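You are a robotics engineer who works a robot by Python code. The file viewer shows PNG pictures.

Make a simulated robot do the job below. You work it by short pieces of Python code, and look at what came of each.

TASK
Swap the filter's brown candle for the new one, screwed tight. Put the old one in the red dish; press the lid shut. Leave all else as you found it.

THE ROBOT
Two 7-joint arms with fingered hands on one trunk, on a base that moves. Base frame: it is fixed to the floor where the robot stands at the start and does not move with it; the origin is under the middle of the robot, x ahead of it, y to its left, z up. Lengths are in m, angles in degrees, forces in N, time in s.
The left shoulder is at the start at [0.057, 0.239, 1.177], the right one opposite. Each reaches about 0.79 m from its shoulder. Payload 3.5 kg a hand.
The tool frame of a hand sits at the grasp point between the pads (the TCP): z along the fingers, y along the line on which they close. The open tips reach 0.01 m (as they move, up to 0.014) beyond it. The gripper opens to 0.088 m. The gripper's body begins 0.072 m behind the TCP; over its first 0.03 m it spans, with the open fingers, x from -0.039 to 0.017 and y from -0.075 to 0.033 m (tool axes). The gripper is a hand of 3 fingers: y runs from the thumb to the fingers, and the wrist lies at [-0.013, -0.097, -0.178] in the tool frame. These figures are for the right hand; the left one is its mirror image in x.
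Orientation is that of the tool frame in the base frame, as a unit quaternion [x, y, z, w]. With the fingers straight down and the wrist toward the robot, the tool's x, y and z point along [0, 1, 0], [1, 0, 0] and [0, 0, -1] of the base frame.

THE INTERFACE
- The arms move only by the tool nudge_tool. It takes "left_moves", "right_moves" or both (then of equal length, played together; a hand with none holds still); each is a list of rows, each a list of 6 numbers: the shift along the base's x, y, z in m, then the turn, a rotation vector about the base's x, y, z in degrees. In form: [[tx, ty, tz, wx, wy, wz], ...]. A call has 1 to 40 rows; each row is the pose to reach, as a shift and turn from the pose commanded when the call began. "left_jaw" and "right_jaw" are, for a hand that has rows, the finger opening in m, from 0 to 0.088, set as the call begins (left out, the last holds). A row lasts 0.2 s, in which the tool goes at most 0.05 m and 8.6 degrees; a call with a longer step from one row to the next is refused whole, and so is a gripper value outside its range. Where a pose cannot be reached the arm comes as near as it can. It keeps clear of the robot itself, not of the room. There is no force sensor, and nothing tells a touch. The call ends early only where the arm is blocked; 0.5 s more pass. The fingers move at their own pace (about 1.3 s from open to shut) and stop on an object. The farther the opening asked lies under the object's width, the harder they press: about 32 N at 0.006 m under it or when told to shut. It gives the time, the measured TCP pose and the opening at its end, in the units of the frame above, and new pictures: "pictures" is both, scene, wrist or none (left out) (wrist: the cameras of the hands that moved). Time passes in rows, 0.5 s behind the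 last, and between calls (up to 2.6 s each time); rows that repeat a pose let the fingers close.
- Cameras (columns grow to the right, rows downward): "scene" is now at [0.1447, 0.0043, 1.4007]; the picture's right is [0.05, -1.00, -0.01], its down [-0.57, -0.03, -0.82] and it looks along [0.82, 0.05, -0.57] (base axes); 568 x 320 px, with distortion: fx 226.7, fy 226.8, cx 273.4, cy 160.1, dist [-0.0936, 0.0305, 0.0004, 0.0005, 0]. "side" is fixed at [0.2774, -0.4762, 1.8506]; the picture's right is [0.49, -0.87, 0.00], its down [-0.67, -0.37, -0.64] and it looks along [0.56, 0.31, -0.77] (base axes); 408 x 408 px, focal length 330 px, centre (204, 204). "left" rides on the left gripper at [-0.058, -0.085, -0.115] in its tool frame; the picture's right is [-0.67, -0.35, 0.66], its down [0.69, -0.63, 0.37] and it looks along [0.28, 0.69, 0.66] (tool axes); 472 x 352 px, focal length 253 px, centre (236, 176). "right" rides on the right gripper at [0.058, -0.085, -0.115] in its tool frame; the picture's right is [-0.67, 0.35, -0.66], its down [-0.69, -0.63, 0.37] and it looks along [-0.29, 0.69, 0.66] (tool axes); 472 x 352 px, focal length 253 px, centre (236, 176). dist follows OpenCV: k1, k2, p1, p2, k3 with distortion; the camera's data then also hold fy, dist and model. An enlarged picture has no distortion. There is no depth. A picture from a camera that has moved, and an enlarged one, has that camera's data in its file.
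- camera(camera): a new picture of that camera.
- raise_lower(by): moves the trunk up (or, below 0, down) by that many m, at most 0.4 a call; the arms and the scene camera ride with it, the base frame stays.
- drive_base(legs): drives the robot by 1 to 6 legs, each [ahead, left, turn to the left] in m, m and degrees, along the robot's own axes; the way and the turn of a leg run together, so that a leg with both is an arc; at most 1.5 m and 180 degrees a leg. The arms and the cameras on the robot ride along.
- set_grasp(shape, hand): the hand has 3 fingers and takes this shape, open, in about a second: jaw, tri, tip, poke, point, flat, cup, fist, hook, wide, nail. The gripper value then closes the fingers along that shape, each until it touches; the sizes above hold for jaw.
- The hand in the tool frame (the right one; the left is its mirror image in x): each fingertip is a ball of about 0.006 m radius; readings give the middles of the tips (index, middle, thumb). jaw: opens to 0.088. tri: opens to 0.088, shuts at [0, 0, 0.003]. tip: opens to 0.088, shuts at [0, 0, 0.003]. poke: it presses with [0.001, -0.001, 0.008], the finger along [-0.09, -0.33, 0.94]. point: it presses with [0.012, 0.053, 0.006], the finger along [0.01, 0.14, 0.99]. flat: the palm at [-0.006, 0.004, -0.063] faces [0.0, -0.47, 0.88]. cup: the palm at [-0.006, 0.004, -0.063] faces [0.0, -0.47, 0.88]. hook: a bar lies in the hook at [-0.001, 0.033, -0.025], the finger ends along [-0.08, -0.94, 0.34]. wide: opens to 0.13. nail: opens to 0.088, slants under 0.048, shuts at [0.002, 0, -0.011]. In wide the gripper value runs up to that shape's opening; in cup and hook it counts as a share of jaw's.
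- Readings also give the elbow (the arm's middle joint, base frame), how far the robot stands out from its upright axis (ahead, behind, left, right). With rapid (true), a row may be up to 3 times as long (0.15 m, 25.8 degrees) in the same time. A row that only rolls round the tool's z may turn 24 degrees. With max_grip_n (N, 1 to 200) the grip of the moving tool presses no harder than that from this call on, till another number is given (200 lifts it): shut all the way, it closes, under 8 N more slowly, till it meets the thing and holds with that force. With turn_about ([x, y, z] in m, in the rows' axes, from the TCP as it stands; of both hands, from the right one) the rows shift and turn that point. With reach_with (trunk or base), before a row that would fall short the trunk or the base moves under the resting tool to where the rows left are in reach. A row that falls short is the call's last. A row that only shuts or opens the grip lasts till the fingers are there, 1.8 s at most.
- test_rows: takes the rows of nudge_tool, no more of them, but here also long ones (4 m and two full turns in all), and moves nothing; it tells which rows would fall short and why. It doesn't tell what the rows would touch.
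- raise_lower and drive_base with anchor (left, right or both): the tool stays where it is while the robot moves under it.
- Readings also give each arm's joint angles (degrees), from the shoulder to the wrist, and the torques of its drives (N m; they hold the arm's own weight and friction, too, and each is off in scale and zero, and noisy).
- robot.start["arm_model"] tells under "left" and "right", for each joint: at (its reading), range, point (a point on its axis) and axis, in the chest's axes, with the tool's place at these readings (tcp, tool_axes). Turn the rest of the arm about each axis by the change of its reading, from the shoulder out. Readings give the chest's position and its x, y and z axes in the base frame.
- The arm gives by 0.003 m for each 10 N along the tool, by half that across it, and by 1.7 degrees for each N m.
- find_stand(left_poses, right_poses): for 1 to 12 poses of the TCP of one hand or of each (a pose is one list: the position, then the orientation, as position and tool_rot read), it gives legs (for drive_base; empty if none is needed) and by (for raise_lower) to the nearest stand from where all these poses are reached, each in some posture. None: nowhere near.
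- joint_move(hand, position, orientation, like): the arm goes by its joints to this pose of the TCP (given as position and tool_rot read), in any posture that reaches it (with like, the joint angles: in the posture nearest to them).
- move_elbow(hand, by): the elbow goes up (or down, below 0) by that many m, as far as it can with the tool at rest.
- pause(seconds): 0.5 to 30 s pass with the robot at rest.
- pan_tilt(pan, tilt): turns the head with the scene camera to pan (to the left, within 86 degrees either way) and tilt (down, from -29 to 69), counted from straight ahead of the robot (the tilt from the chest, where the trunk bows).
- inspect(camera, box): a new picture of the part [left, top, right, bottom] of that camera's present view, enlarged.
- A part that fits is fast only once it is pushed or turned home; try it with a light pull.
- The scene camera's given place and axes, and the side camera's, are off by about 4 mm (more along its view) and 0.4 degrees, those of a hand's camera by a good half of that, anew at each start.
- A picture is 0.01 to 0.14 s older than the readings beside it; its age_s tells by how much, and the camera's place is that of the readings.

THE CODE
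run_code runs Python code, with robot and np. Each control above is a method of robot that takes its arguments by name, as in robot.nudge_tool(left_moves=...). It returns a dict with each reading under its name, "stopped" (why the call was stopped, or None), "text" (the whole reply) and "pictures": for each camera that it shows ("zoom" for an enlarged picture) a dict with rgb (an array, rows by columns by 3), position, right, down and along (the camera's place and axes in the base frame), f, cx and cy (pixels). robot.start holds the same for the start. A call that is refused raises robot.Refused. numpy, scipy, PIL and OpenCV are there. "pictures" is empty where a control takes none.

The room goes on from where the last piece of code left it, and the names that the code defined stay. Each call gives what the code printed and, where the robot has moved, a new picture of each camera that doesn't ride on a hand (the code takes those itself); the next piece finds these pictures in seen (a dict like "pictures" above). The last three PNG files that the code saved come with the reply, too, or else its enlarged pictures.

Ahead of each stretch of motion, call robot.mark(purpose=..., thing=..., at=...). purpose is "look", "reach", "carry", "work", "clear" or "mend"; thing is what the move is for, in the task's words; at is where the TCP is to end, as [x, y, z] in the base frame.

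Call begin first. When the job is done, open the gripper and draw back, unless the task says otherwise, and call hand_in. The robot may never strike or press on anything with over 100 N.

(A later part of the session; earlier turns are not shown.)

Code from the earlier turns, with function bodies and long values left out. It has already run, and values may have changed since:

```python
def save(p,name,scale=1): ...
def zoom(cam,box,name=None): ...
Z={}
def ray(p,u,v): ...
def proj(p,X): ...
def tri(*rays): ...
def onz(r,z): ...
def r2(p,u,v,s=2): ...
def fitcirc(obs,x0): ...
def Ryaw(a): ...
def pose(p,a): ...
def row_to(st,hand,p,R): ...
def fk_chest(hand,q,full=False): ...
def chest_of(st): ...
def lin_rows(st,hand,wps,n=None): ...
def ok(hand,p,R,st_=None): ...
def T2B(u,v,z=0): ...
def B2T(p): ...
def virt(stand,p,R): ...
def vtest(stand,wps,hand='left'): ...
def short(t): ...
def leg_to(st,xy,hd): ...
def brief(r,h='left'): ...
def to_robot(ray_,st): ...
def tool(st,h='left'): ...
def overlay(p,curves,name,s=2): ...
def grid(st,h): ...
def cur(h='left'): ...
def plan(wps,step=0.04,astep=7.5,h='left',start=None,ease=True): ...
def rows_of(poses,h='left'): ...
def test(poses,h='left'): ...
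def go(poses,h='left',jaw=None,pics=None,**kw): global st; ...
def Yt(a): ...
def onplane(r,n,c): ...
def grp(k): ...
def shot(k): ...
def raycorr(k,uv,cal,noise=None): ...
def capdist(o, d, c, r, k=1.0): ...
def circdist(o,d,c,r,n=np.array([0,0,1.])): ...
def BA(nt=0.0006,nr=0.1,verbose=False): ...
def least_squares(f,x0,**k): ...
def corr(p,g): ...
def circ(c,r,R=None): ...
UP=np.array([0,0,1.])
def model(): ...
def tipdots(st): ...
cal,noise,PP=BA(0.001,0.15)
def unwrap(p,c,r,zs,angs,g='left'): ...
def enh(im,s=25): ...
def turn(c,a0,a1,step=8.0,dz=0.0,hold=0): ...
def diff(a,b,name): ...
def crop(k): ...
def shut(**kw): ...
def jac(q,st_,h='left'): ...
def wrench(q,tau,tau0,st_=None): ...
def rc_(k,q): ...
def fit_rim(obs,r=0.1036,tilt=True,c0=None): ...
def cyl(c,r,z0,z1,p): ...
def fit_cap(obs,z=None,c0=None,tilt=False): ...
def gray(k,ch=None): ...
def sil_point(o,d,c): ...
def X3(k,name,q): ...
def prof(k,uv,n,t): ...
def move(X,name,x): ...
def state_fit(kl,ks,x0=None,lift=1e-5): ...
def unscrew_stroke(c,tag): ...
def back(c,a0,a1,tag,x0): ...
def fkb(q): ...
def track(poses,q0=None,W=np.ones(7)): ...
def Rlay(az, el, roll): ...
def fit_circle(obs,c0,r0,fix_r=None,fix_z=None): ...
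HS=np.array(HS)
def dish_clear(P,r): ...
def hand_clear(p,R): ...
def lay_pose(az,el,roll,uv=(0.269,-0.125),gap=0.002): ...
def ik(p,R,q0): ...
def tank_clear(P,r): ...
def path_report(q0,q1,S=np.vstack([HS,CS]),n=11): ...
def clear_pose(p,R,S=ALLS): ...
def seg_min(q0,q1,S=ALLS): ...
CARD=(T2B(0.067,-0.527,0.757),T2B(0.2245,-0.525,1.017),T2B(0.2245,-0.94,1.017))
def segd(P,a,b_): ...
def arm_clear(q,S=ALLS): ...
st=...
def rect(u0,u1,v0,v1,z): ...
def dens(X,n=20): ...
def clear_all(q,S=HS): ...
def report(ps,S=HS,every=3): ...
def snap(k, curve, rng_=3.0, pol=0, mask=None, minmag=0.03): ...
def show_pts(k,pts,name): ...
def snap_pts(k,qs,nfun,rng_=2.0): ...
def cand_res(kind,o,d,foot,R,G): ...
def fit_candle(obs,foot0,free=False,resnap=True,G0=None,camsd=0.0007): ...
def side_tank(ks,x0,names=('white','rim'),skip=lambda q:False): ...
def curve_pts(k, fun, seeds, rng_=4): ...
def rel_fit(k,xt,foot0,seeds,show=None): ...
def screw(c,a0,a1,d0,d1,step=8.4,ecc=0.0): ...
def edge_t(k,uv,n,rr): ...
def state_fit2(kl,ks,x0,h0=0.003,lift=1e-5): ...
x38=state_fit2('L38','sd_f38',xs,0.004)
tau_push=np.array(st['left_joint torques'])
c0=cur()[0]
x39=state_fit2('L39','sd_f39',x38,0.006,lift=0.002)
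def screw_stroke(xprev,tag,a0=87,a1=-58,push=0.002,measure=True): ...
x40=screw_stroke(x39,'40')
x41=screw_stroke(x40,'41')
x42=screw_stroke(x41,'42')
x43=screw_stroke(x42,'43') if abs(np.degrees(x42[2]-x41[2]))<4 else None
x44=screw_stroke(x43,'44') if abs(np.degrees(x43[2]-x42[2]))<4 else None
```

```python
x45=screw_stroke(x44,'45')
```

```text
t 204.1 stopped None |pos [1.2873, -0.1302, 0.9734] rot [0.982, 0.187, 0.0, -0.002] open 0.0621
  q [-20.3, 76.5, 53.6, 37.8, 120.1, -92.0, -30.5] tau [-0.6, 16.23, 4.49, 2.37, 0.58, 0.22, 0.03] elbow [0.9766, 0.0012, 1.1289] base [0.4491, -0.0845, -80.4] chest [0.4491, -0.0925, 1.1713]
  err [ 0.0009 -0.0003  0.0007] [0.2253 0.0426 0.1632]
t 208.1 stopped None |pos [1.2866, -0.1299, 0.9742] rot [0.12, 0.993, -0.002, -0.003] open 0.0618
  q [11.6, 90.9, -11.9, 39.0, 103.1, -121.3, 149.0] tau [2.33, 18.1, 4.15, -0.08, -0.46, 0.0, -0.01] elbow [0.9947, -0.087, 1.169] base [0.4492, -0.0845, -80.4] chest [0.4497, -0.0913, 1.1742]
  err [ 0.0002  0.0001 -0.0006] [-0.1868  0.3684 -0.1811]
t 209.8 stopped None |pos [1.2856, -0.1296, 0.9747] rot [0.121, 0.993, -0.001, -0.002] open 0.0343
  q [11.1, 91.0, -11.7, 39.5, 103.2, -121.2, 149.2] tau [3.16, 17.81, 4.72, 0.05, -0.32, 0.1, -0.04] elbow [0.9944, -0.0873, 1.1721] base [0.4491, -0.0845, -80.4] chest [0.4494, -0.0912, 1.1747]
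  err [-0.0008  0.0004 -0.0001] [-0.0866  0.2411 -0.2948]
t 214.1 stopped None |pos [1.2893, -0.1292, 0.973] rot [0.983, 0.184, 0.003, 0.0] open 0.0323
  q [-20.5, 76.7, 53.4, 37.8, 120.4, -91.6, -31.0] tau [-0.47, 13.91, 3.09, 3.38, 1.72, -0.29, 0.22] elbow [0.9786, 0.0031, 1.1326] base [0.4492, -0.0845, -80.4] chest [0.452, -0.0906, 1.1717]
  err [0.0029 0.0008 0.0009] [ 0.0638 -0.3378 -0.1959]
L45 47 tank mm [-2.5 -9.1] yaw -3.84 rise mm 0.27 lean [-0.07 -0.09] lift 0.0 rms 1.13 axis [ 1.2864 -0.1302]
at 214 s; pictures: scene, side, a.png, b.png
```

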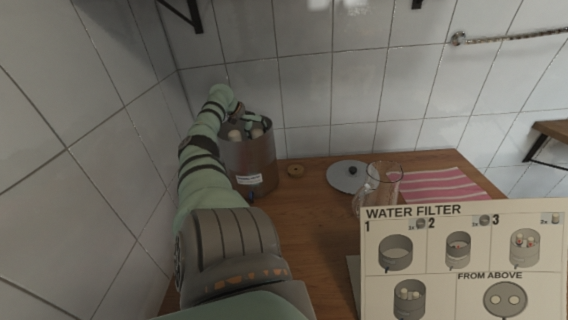

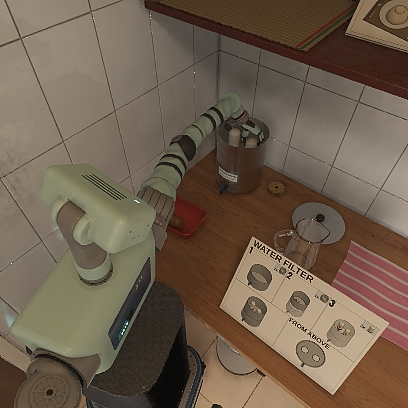

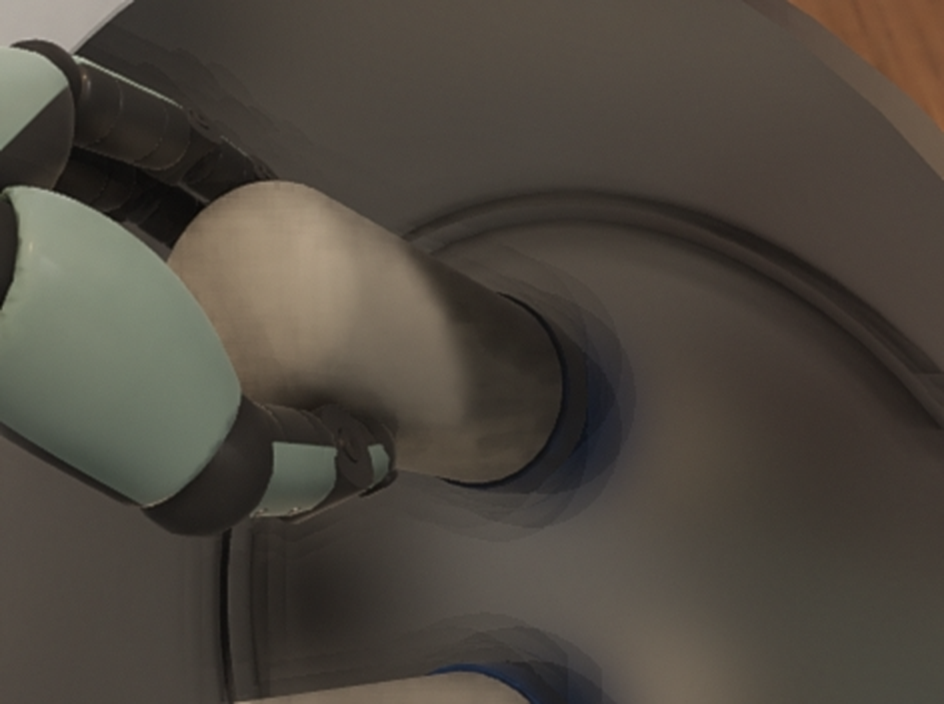

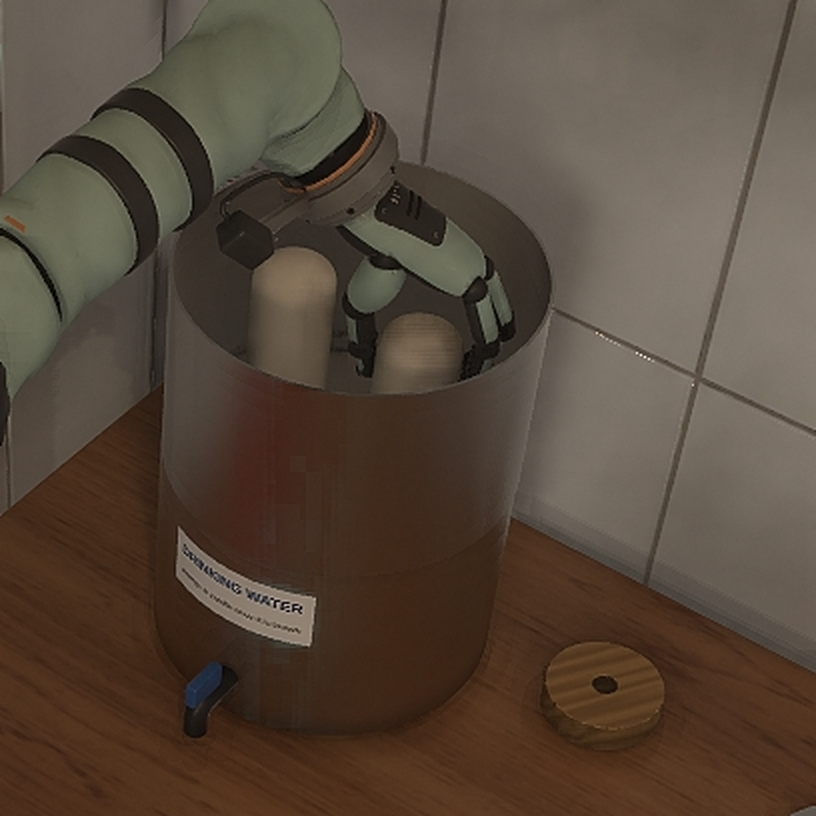

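```python
print(st['left_fingertips'])
c=np.r_[1.2868,-0.1298,0.974];c0=cur()[0]
go([cur()],jaw=0.061)
if st['left_opening']<0.055: go([cur()]*2)
ps=turn(c,-58,60,8.4);ps=[(p+(c0-c)*max(0,1-(i+1)/5),R) for i,(p,R) in enumerate(ps)]
go(ps)
FREE={}
shut()
def look(tag,x0):
    Z['L'+tag]=zoom('left',[150,110,452,352],'a.png');Z['sd_f'+tag]=zoom('side',[195,95,305,205],'b.png');print(st['left_fingertips'])
    return side_tank('sd_f'+tag,x0[:3])
tau60=np.array(st['left_joint torques'])
go(screw(c,60,15,0.004,0.004,7.0))
x46=look('46',x45);diff('sd_f45','sd_f46','c.png')
```

```text
[[-0.0042, 0.0268, 0.0029], [0.0113, 0.0242, 0.0025], [0.0033, -0.025, 0.0012]]
t 215.6 stopped None |pos [1.2882, -0.1308, 0.9722] rot [0.983, 0.184, 0.0, -0.001] open 0.0625
  q [-19.9, 76.6, 52.9, 37.5, 120.4, -91.7, -31.0] tau [-0.95, 15.93, 4.03, 2.31, 0.59, 0.25, 0.0] elbow [0.9791, -0.0004, 1.1301] base [0.4491, -0.0845, -80.4] chest [0.4493, -0.0905, 1.172]
  err [ 0.0018 -0.0008  0.0001] [ 0.1126  0.0213 -0.1959]
t 219.1 stopped None |pos [1.2871, -0.1305, 0.9738] rot [0.348, 0.938, -0.002, -0.004] open 0.0625
  q [-35.1, 97.3, 18.3, 59.2, 101.4, -95.0, 126.6] tau [0.97, 12.38, 6.12, -1.31, -0.32, 0.02, 0.01] elbow [0.984, -0.0313, 1.2122] base [0.4492, -0.0845, -80.4] chest [0.4487, -0.0925, 1.1712]
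  err [ 0.0003 -0.0007 -0.0002] [-0.0559  0.5092 -0.1099]
t 220.9 stopped None |pos [1.2866, -0.1301, 0.9733] rot [0.349, 0.937, -0.001, -0.004] open 0.0343
  q [-35.4, 97.2, 18.6, 59.4, 101.2, -95.0, 126.6] tau [1.43, 11.84, 6.19, -1.14, -0.24, 0.03, -0.02] elbow [0.984, -0.0313, 1.2122] base [0.4491, -0.0845, -80.4] chest [0.4486, -0.092, 1.1712]
  err [-0.0002 -0.0003 -0.0007] [ 0.0516  0.4697 -0.2572]
t 222.9 stopped None |pos [1.2869, -0.1272, 0.9721] rot [0.68, 0.734, 0.002, -0.002] open 0.0341
  q [-47.8, 79.0, 46.7, 73.5, 81.3, -73.5, 76.7] tau [-0.87, 8.78, 5.5, 1.2, 0.89, 0.26, -0.05] elbow [0.9623, 0.0499, 1.1748] base [0.4492, -0.0845, -80.4] chest [0.4469, -0.0901, 1.1714]
  err [0.0001 0.0026 0.0021] [ 0.3237  0.0124 -0.0259]
[[-0.0039, 0.0269, 0.0035], [0.0111, 0.0255, 0.0022], [-0.0004, -0.0255, 0.0014]]
sd_f46 8 tank [-2.8 -9.4] yaw -5.75 rms 1.21 socket [ 1.2849 -0.1304] rim [ 1.2949 -0.0883]
at 223 s; pictures: scene, side, a.png, b.png, c.png
```

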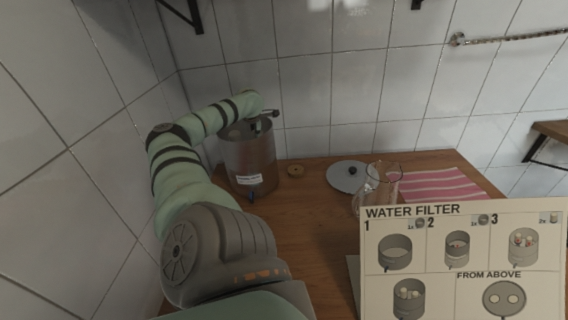

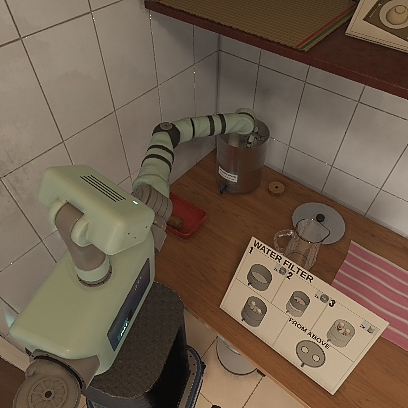

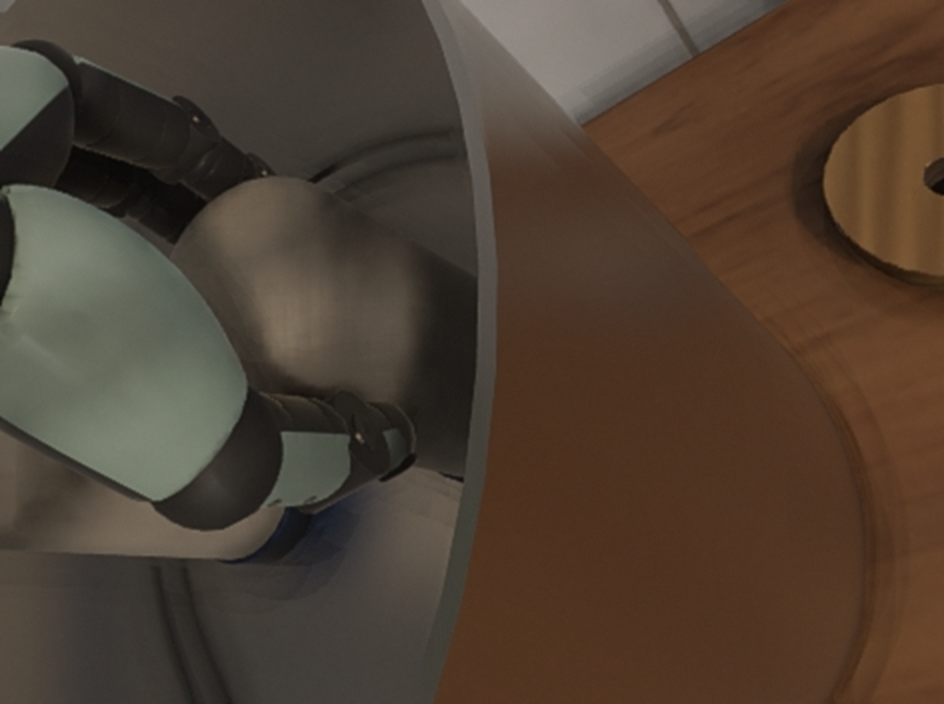

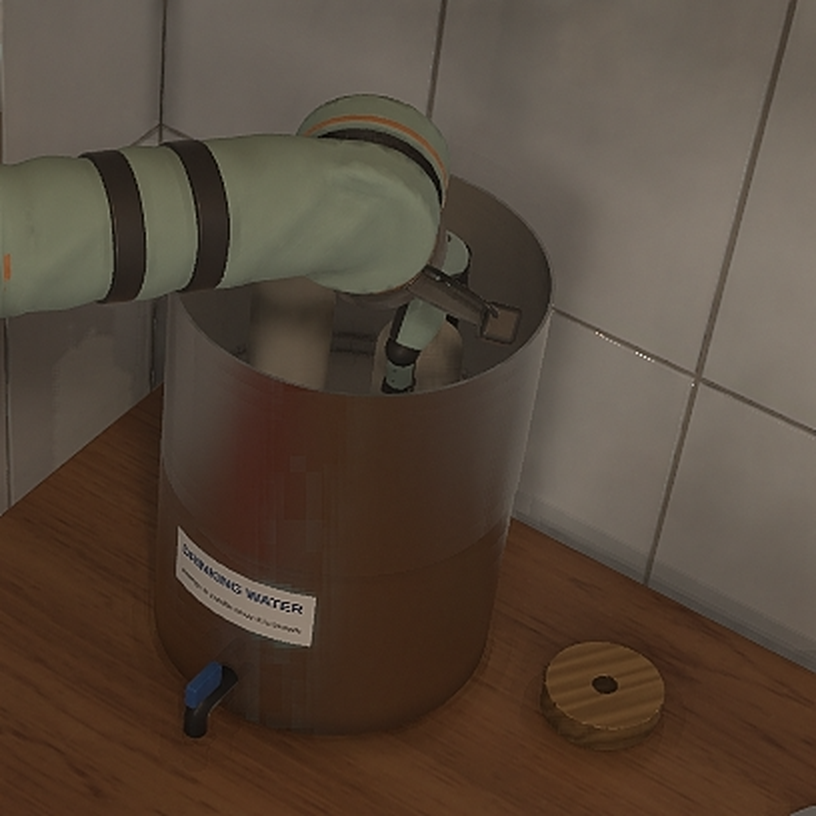

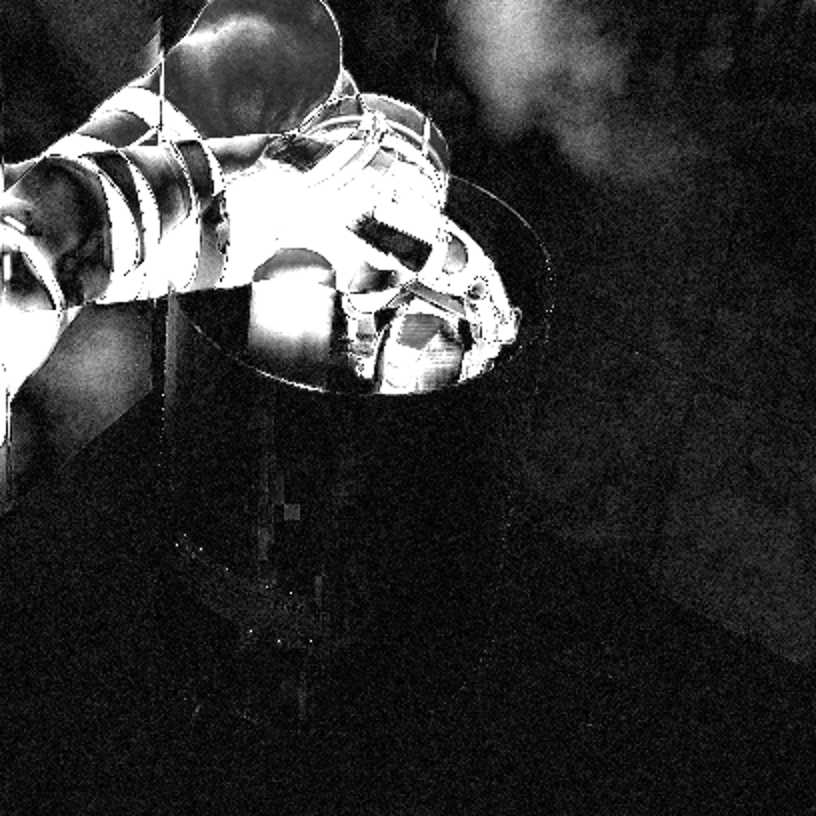

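```python
cP=c-0.004*UP
go(turn(cP,15,-15,6.0))
x47=look('47',x45);diff('sd_f46','sd_f47','c.png')
```

```text
t 224.5 stopped None |pos [1.2884, -0.1274, 0.9737] rot [0.842, 0.54, 0.002, -0.002] open 0.0344
  q [-42.5, 72.5, 52.2, 68.8, 92.2, -66.0, 30.3] tau [-0.16, 11.52, 2.77, 3.79, 2.19, 0.1, -0.24] elbow [0.9527, 0.0646, 1.1449] base [0.4492, -0.0845, -80.4] chest [0.4486, -0.0904, 1.1714]
  err [0.0016 0.0024 0.0037] [ 0.316  -0.0718  0.9466]
[[-0.003, 0.0278, 0.003], [0.0113, 0.0243, 0.0028], [-0.0045, -0.0257, 0.0024]]
sd_f47 11 tank [-2.7 -9.8] yaw -3.83 rms 0.93 socket [ 1.2864 -0.131 ] rim [ 1.295  -0.0886]
at 224 s; pictures: scene, side, a.png, b.png, c.png
```

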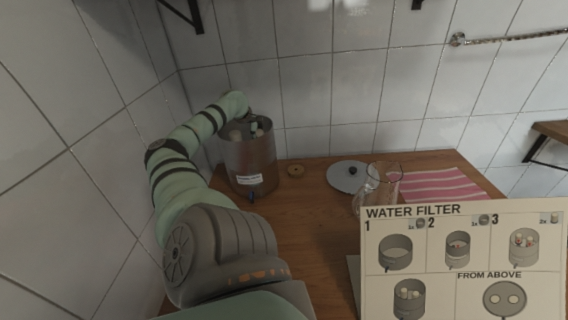

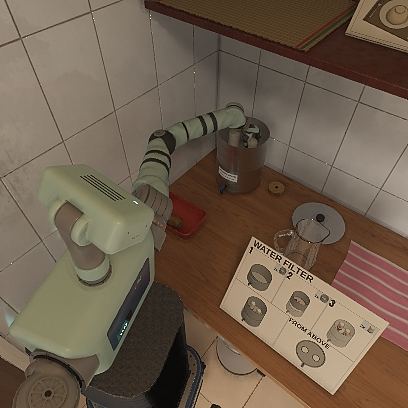

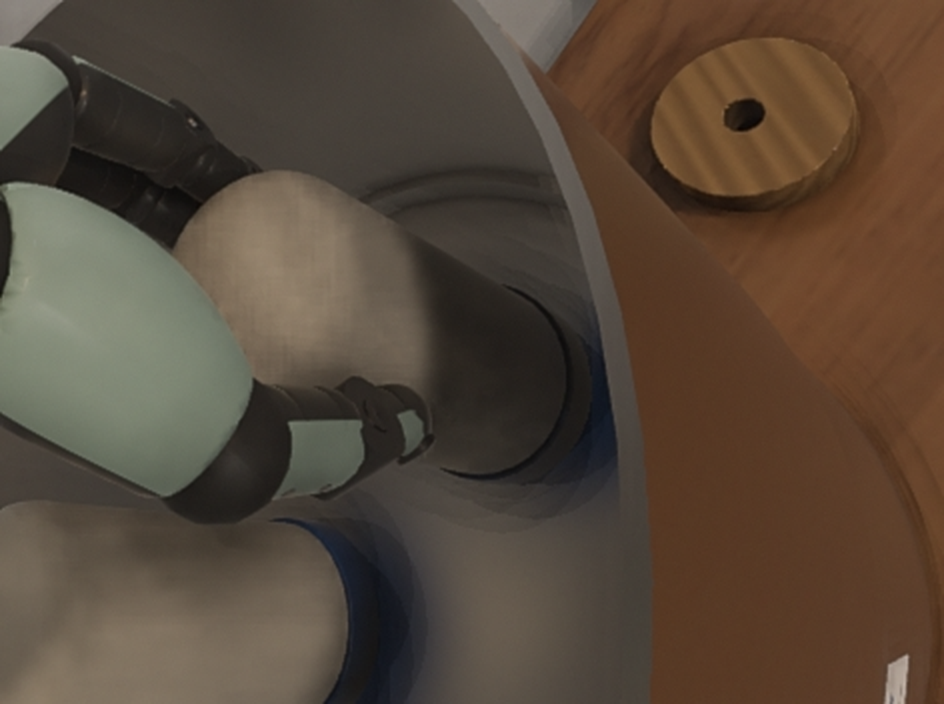

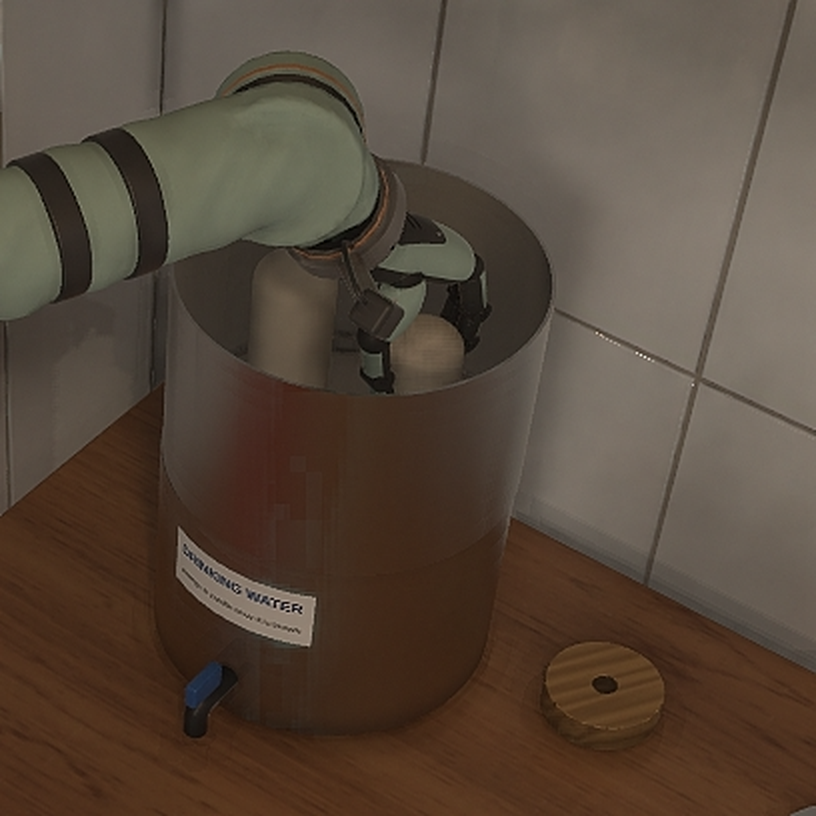

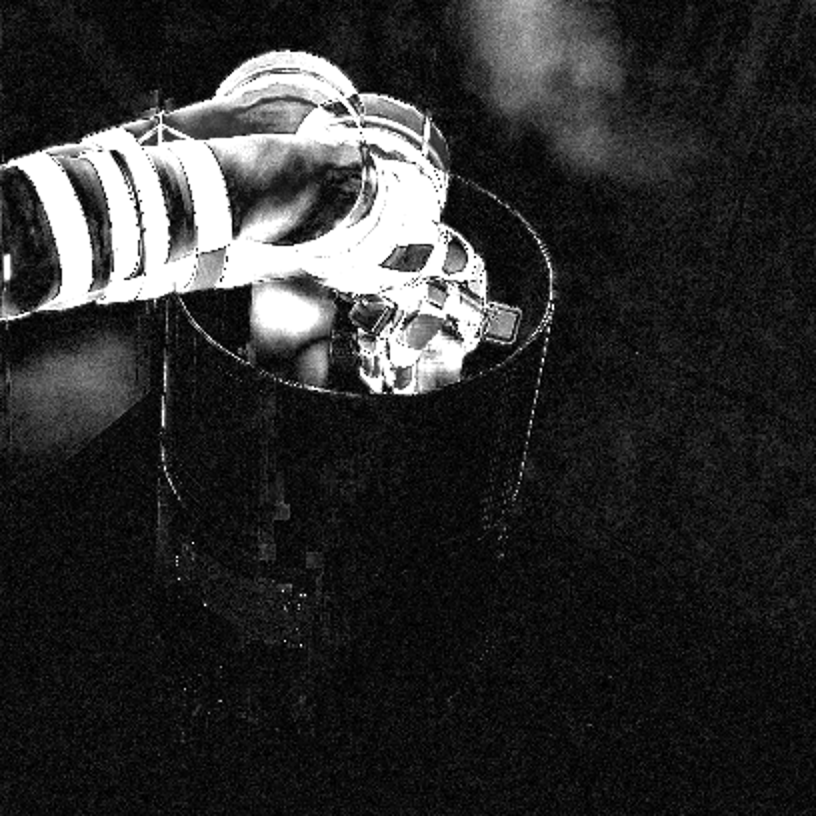

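```python
Z['L47z']=zoom('left',[200,170,330,268])
go(turn(cP,-15,-30,4.0))
x48=look('48',x45);diff('sd_f47','sd_f48','c.png');Z['L48z']=zoom('left',[200,170,330,268])
```

```text
t 225.8 stopped None |pos [1.2855, -0.1252, 0.9725] rot [0.901, 0.433, 0.001, -0.001] open 0.0332
  q [-37.3, 71.1, 54.2, 62.7, 102.0, -70.0, 7.8] tau [-0.08, 12.7, 4.63, 3.34, 1.4, 0.42, -0.41] elbow [0.9525, 0.0593, 1.1251] base [0.4491, -0.0845, -80.4] chest [0.4468, -0.0904, 1.173]
  err [-0.0013  0.0046  0.0025] [ 0.1521 -0.0562  1.9357]
[[-0.0036, 0.0271, 0.0029], [0.0114, 0.0228, 0.0028], [-0.0052, -0.0258, 0.0017]]
sd_f48 9 tank [ 0.8 -9.9] yaw -6.10 rms 1.24 socket [ 1.2883 -0.1308] rim [ 1.2985 -0.0887]
at 226 s; pictures: scene, side, a.png, b.png, c.png
```

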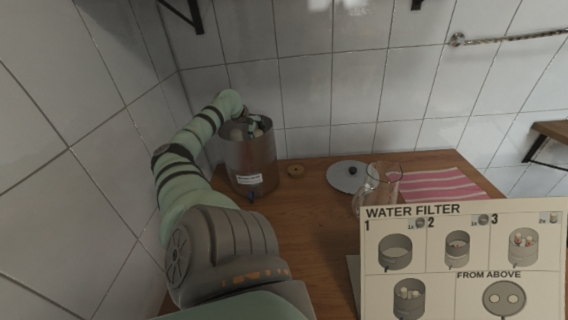

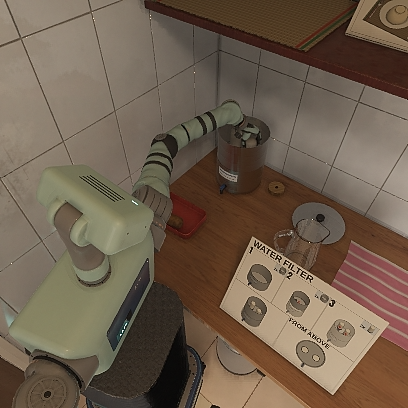

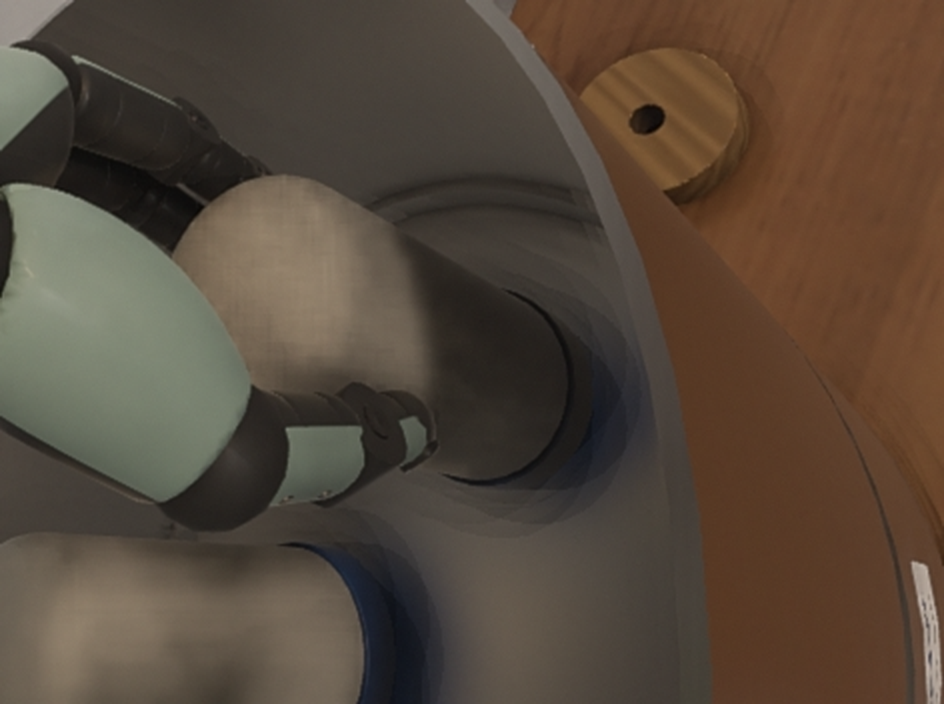

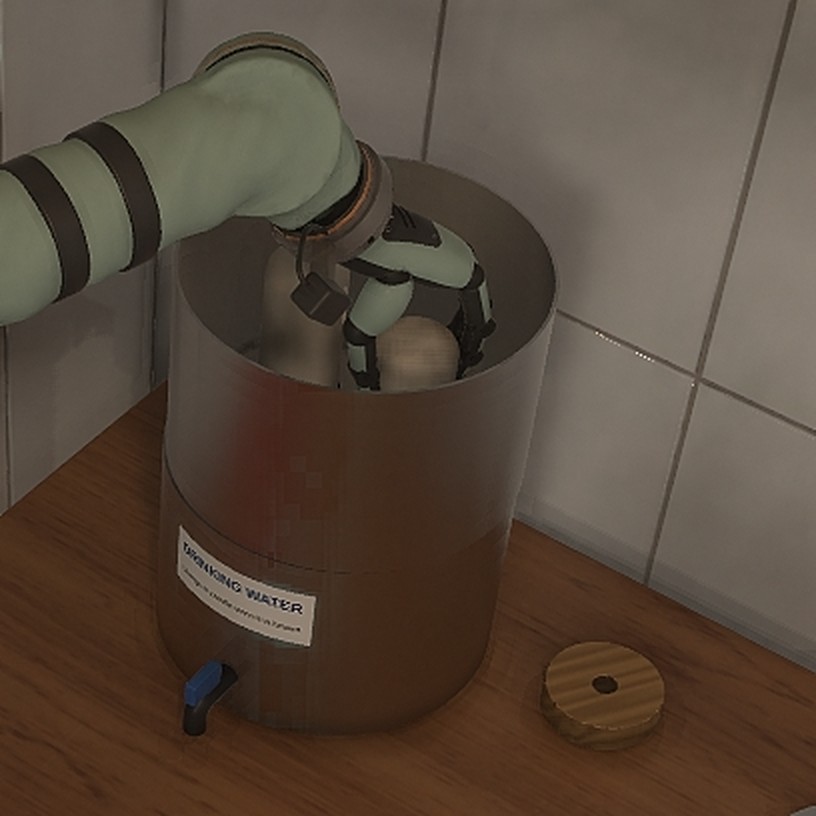

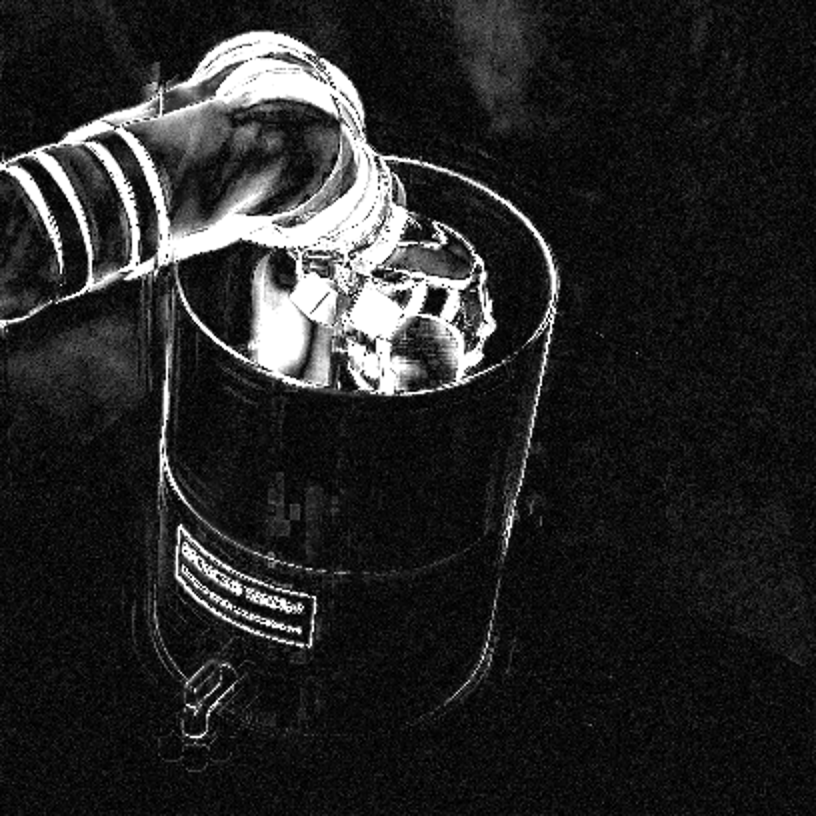

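```python
tau_t=np.array(st['left_joint torques']);q_t=st['left_joint angles']
robot.mark(purpose='clear',thing='new candle',at=list(map(float,c+0.09*UP)))
go([(c+np.array([-0.001,0.001,-0.001]),Yt(-29))]*2,jaw=0.064)
if st['left_opening']<0.056: go([cur()]*2)
print('tightening wrench',np.round(wrench(q_t,tau_t,np.array(st['left_joint torques'])),2))
Z['L49']=zoom('left',[150,110,452,352],'a.png');Z['sd_f49']=zoom('side',[195,95,305,205],'b.png');Z['sc_49']=zoom('scene',[205,90,300,205],'c.png')
```

```text
t 226.6 stopped None |pos [1.2846, -0.13, 0.972] rot [0.905, 0.426, 0.001, -0.002] open 0.0449
  q [-37.5, 71.0, 54.5, 63.2, 102.5, -70.4, 7.5] tau [-1.36, 12.64, 6.86, 1.6, 0.38, 0.27, 0.03] elbow [0.9564, 0.0573, 1.1291] base [0.4492, -0.0846, -80.4] chest [0.4485, -0.0914, 1.1722]
  err [-0.0012 -0.0012 -0.001 ] [ 0.2561 -0.0061  0.0144]
t 227.4 stopped None |pos [1.2845, -0.1291, 0.9732] rot [0.905, 0.425, 0.0, -0.003] open 0.0628
  q [-37.5, 71.0, 54.6, 63.1, 102.6, -70.5, 7.2] tau [-1.99, 12.57, 7.22, 1.8, 0.33, 0.34, 0.05] elbow [0.9564, 0.0573, 1.1291] base [0.4492, -0.0845, -80.4] chest [0.4487, -0.0913, 1.1722]
  err [-0.0013 -0.0003  0.0002] [ 0.3111  0.1464 -0.0893]
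tightening wrench [ 1.99 -6.85 -8.42 -0.17  0.24 -0.92]
at 227 s; pictures: scene, side, a.png, b.png, c.png
```

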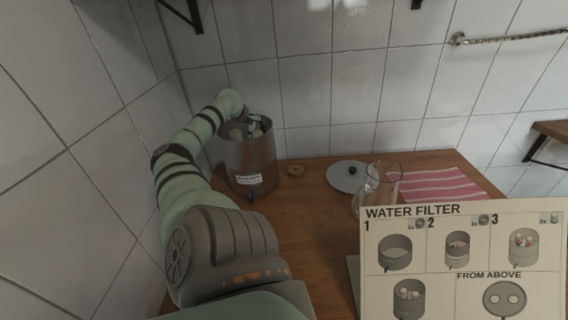

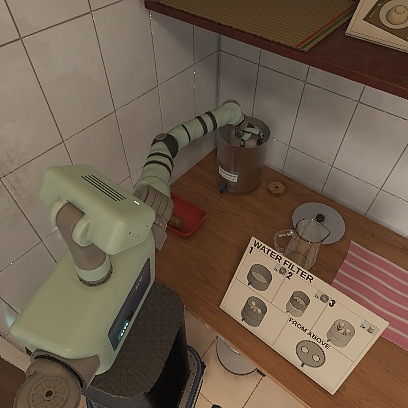

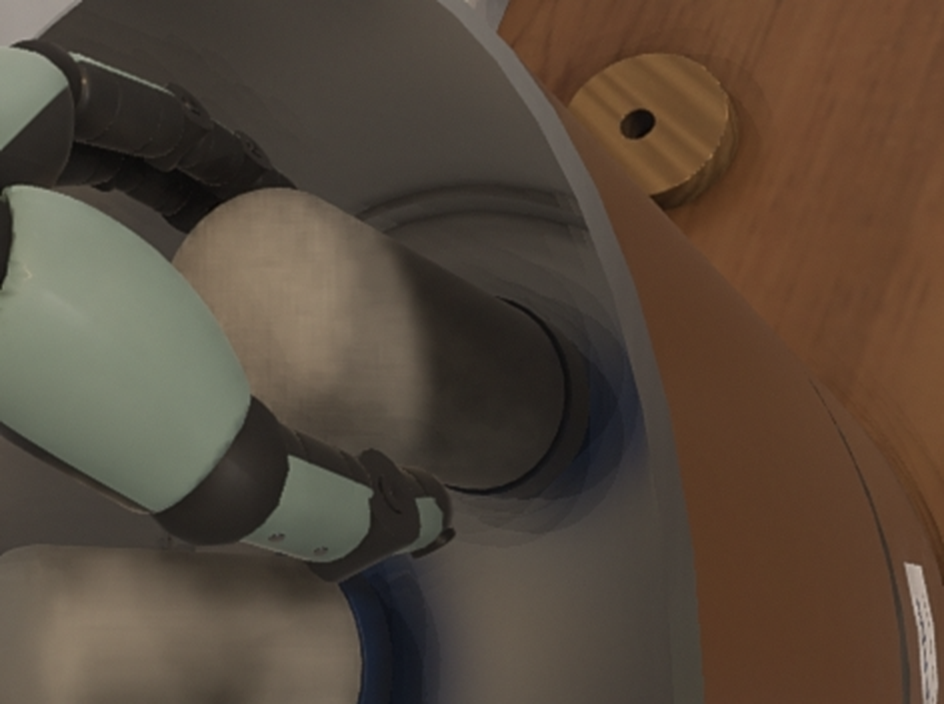

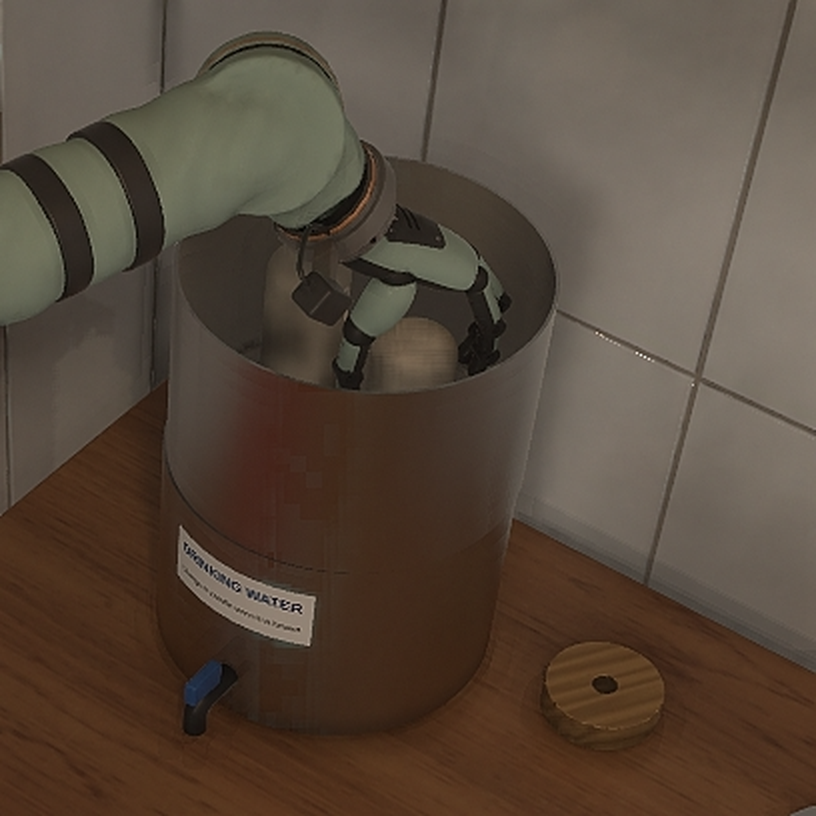

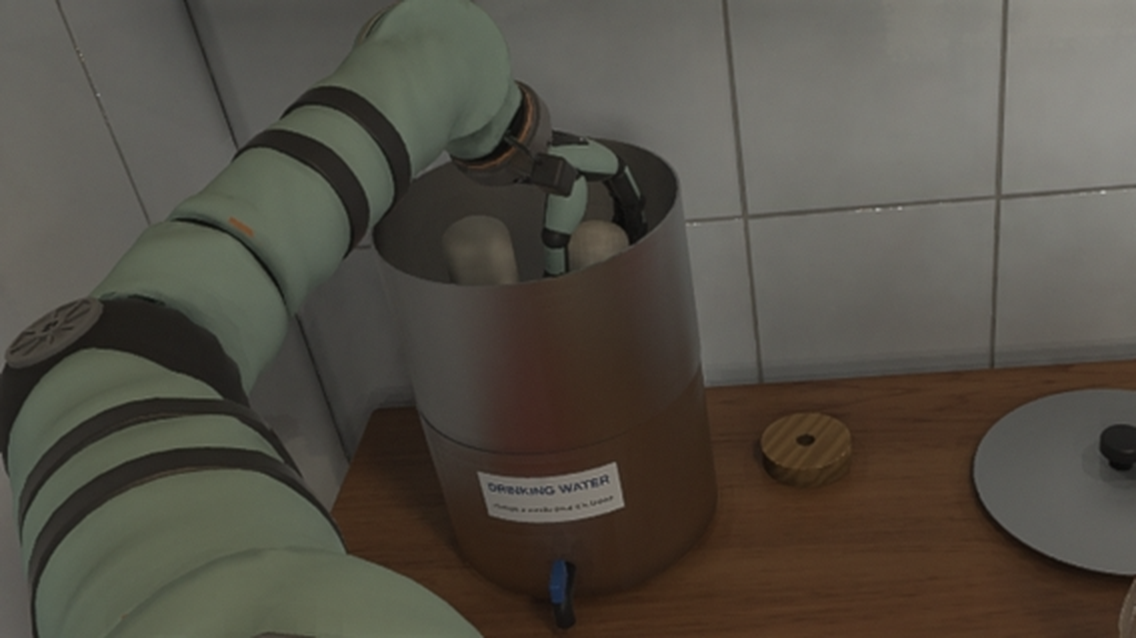

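```python
def two(k,newp,whp,foot_new,foot_wh):
    a=fit_circle({k:foot_new},[1.285,-0.13,0.911],0.0238,fix_r=0.0238,fix_z=0.911)[0];w=fit_circle({k:foot_wh},[1.305,-0.045,0.911],0.0238,fix_r=0.0238,fix_z=0.911)[0]
    d=w[:2]-a[:2];print(k,'dir %.1f'%np.degrees(np.arctan2(d[1],d[0])),'dist %.4f'%np.linalg.norm(d),a[:2],w[:2])
two('L47',0,0,[(567,375),(558,420),(525,460),(480,474),(550,318),(520,293)],[(347,620),(340,570),(318,537),(340,670),(328,700)])
two('L49',0,0,[(566,392),(556,438),(522,477),(475,489),(550,335),(515,305)],[(361,660),(357,620),(345,590),(358,700)])
print('start dir',np.degrees(np.arctan2(*(PP['white']-PP['brown'])[[1,0]])))
cN,_,e=fit_cap({'L49':[(180,247),(215,207),(250,190),(285,188),(330,203),(400,241),(470,282),(440,483)],'sd_f49':[(385,332),(400,320),(420,317),(440,323),(455,340),(458,365)],'sc_49':[(575,229),(595,221),(615,225),(626,238)]},c0=[1.284,-0.129,0.99]);print('new',cN,e)
cW,_,e=fit_cap({'sd_f49':[(264,290),(262,330)],'sc_49':[(443,243),(452,223),(478,214),(502,220),(512,240),(518,275),(452,275)],'L49':[(20,547),(100,545),(200,548)]},c0=[1.31,-0.046,0.99]);print('white',cW,e)
print(np.degrees(np.arctan2(*(cW-cN)[[1,0]])),np.linalg.norm(cW-cN))
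ck=np.array([1.2197,-0.4878,0.793])
for yw in (-15,-25,-35,-45):
    c0=cur()[0]
    ps=plan([(c0+0.085*UP,Yt(-29)),(np.array([1.25,-0.32,1.06]),Yt(yw)),(ck+0.08*UP,Yt(yw))],step=0.04)+[(ck+0.04*UP,Yt(yw)),(ck,Yt(yw))]
    print('yaw',yw);report(ps,every=50)
```

```text
L47 dir 76.8 dist 0.0874 [ 1.2852 -0.1317] [ 1.3052 -0.0466]
L49 dir 66.1 dist 0.0864 [ 1.2824 -0.1307] [ 1.3175 -0.0517]
start dir 81.42883302403735
new [ 1.2824 -0.1301  0.9889] [ 1.3  2.6  2.5  1.1 -0.4  0.2 -0.2 -1.2 -1.7  1.1  1.6  1.  -1.6 -2.7
 -3.1 -1.4 -1.4 -3.6 -0.  -0.  -0. ]
white [ 1.3158 -0.05    0.9912] [ 3.9  2.5 -0.5  0.9 -1.3  0.5 -0.8 -3.3 -2.9  1.7  2.4  3.3  0.   0.
  0. ]
67.37062162728539 0.08684820825587398
yaw -15
18 {'tank': -0.009, 'jug': 0.023, 'card': 0.037, 'wall': 0.142, 'back': 0.113, 'low': 0.016}
    [-39.  73.  57.  63. 104. -72.   9.] [ 0.2621 -0.1277  1.1379] [ 0.5399 -0.1933  1.1698]
    [-128.  164.   63.   -1.  161.  -38.   27.] [ 0.2771 -0.4176  1.0944] [ 0.5115 -0.5241  0.967 ]
every row is in reach
yaw -25
18 {'tank': -0.009, 'jug': 0.009, 'card': 0.07, 'wall': 0.142, 'back': 0.114, 'low': 0.026}
    [-39.  72.  57.  63. 104. -72.   9.] [ 0.262  -0.1277  1.1378] [ 0.5399 -0.1933  1.1697]
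    [-113.  156.   38.   28.  179.  -20.    8.] [ 0.2887 -0.4219  1.1376] [ 0.501  -0.5231  0.9726]
every row is in reach
yaw -35
18 {'tank': -0.009, 'jug': -0.024, 'card': 0.068, 'wall': 0.142, 'back': 0.116, 'low': 0.015}
    [-39.  72.  57.  63. 104. -72.   9.] [ 0.2621 -0.1277  1.1378] [ 0.5399 -0.1933  1.1697]
    [-129.  168.    4.   -8.  233.  -44.   -1.] [ 0.2648 -0.4427  1.093 ] [ 0.4991 -0.5553  0.9706]
left hand would fall short: row 18 (row 18: the arm is stretched; short by 0.009 m and 0.0 degrees; the last pose is in reach with the trunk moved by -0.1 m; with reach_with the robot looks for a place from which the rows are in reach)
yaw -45
18 {'tank': -0.009, 'jug': 0.008, 'card': 0.05, 'wall': 0.142, 'back': 0.116, 'low': 0.014}
    [-39.  73.  57.  63. 104. -72.   9.] [ 0.2621 -0.1277  1.1379] [ 0.5399 -0.1933  1.1699]
    [ 61.  50. -20. -12.  99. -45. -37.] [ 0.2748 -0.5021  1.1044] [ 0.5213 -0.5417  0.9622]
left hand would fall short: row 18 (row 18: the arm is stretched; short by 0.029 m and 0.0 degrees; the last pose is in reach with the trunk moved by -0.15 m; with reach_with the robot looks for a place from which the rows are in reach)
at 227 s; pictures: scene, side
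```

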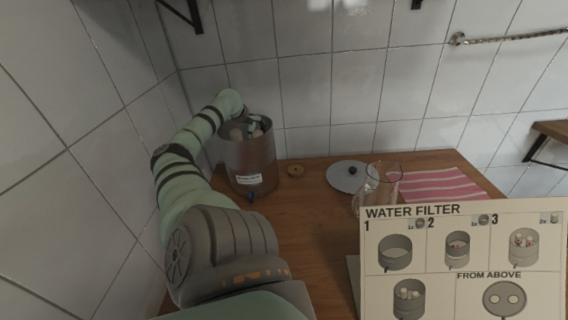

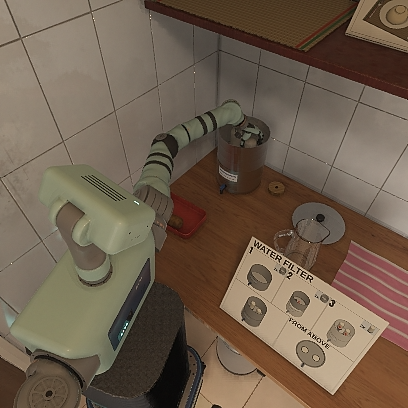

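```python
RIM=np.array([1.2995,-0.090,1.023])
print('knob',fit_circle({'L1_lid':[(321,320),(340,283),(385,261),(410,268)],'sc_n2':[(727,308),(745,292),(770,288),(795,295),(805,309)],'sd_l':[(418,245),(435,222),(460,216),(485,227),(497,250)]},[1.2197,-0.4878,0.799],0.017))
print('knob low',fit_circle({'L1_lid':[(350,364),(380,362),(410,340),(428,310)],'sc_n2':[(728,332),(745,347),(768,351),(790,346),(803,333)],'sd_l':[(420,270),(437,286),(460,290),(482,283),(495,267)]},[1.2197,-0.4878,0.79],0.017))
print('stem',fit_circle({'L1_lid':[(380,366),(400,366),(418,353),(424,338)],'sc_n2':[(744,356),(752,362),(763,364),(775,361),(781,356)]},[1.2197,-0.4878,0.777],0.009))
c0=cur()[0];pUp=c0+0.08*UP
qU=track(plan([(pUp,Yt(-29))],step=0.02))[-1][0];print(np.round(qU))
yw=-24;ck=np.array([1.2197,-0.4878,0.797]);out=[]
for j3 in (-40,-20,0,20,40,60,80):
    q=ik(ck+0.085*UP,Yt(yw),np.array([40,60,j3,45,90,-70,30.]))
    if q is None: continue
    cs=[clear_all(qU+(q-qU)*t) for t in np.linspace(0.05,1,20)]
    o=track(plan([(ck,Yt(yw))],start=(ck+0.085*UP,Yt(yw)),step=0.01),q);ce=clear_all(o[-1][0])
    print(j3,np.round(q),B2T(fkb(q)[2][3]),{k:round(float(min(c_[k] for c_ in cs)),3) for k in ('tank','jug','card')},'| end',np.round(o[-1][0]),{k:round(float(ce[k]),3) for k in ('jug','card')});out.append(q)
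```

```text
knob (array([ 1.2195, -0.4875,  0.799 ,  0.0169]), array([-2.8, -1.7, -1.5, -0.2,  0.9,  0.1,  1.8,  2.5, -0.4,  1.5, -2.6,
        1.4,  2. ,  0.2]))
knob low (array([ 1.2195, -0.4872,  0.7905,  0.0174]), array([-0.9,  1.3,  0.9,  1.1, -1.1, -0.2, -1.1, -2.7, -2.6,  0.1,  2.4,
        1.1, -0.2,  2.3]))
stem (array([ 1.2164, -0.4845,  0.7798,  0.0093]), array([ 0.1,  1.3,  1.4, -0. , -1.8, -0.4, -0.2, -0.5,  0.2]))
[-44.  77.  65.  62. 108. -80.  12.]
-40 [ 43.  70. -33.  43.  76. -57.  46.] [ 0.3223 -0.3788  1.1042] {'tank': -0.025, 'jug': 0.038, 'card': 0.142} | end [ 50.  56. -33.  15.  76. -42.  24.] {'jug': 0.028, 'card': 0.066}
-20 [ 41.  67. -22.  43.  70. -61.  44.] [ 0.3186 -0.3804  1.0911] {'tank': -0.026, 'jug': 0.038, 'card': 0.135} | end [ 50.  55. -24.  15.  68. -43.  23.] {'jug': 0.028, 'card': 0.064}
0 [ 39.  64. -11.  43.  63. -64.  42.] [ 0.3138 -0.3844  1.0779] {'tank': -0.033, 'jug': 0.038, 'card': 0.125} | end [ 49.  54. -14.  14.  60. -44.  22.] {'jug': 0.027, 'card': 0.063}
20 [ 39.  60.  -0.  43.  56. -68.  40.] [ 0.3078 -0.3911  1.065 ] {'tank': -0.033, 'jug': 0.038, 'card': 0.113} | end [ 49.  52.  -5.  14.  52. -45.  21.] {'jug': 0.027, 'card': 0.062}
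40 [ 39.  56.  10.  43.  49. -70.  37.] [ 0.3014 -0.4     1.0541] {'tank': -0.043, 'jug': 0.038, 'card': 0.099} | end [ 49.  51.   5.  14.  44. -46.  20.] {'jug': 0.027, 'card': 0.061}
60 [ 40.  52.  19.  43.  41. -73.  33.] [ 0.2947 -0.4105  1.0456] {'tank': -0.042, 'jug': 0.038, 'card': 0.085} | end [ 49.  50.  14.  15.  36. -47.  19.] {'jug': 0.027, 'card': 0.059}
80 [ 41.  50.  23.  43.  38. -73.  31.] [ 0.2916 -0.4157  1.0426] {'tank': -0.042, 'jug': 0.038, 'card': 0.079} | end [ 49.  50.  18.  15.  33. -47.  18.] {'jug': 0.027, 'card': 0.059}
at 227 s; pictures: none, as the robot has not moved
```

```python
def worst_card(p,R):
    cp,cR=chest_of(st);S_=cp+cR@np.array([0.0505,0.2394,0.0063]);W=p+R.apply([0.013,-0.097,-0.178]);d=W-S_;L=np.linalg.norm(d);d/=L
    h=np.sqrt(max(0,0.304**2-(L/2)**2));e1=np.cross(d,UP);e1/=np.linalg.norm(e1);e2=np.cross(e1,d);out=[]
    for a in np.radians(np.arange(0,360,15)):
        E=(S_+W)/2+h*(np.cos(a)*e1+np.sin(a)*e2)
        P=[S_+(E-S_)*t for t in np.linspace(0.4,1,5)]+[E+(W-E)*t for t in np.linspace(0,1,6)]
        out.append(min(min(segd(x,CARD[0],CARD[1]),segd(x,CARD[1],CARD[2])) for x in P)-0.055)
    return round(min(out),3)
yw=-20
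psL=plan([(c0+0.075*UP,Yt(-29)),(np.array([1.262,-0.26,1.06]),Yt(-25)),(np.array([1.228,-0.44,0.98]),Yt(yw)),(ck+0.085*UP,Yt(yw))],step=0.035)
print([worst_card(*x) for x in psL],worst_card(ck,Yt(yw)))
def hand_tank(p,R):
    W=p+R.apply(HS[:,:3]);rr=np.hypot(*(W[:,:2]-RIM[:2]).T);return round(float((np.hypot(np.abs(rr-0.102),np.maximum(0,W[:,2]-RIM[2]))-HS[:,3]-0.002).min()),3)
print([hand_tank(*x) for x in psL])
print(test(psL+[(ck+0.04*UP,Yt(yw)),(ck,Yt(yw)),(ck-0.008*UP,Yt(yw))]))
```

```text
[np.float64(0.122), np.float64(0.133), np.float64(0.137), np.float64(0.119), np.float64(0.101), np.float64(0.085), np.float64(0.068), np.float64(0.051), np.float64(0.036), np.float64(0.022), np.float64(0.01), np.float64(0.0), np.float64(-0.01), np.float64(-0.016), np.float64(-0.024), np.float64(-0.028), np.float64(-0.029)] -0.021
[0.015, 0.019, 0.027, 0.021, 0.025, 0.043, 0.071, 0.1, 0.13, 0.159, 0.174, 0.188, 0.201, 0.205, 0.207, 0.209, 0.21]
every row is in reach
left fingertips at the last pose, as now bent (base frame): [[1.25, -0.511, 0.785], [1.258, -0.498, 0.785], [1.186, -0.468, 0.787]]
at 227 s; pictures: scene, side
```

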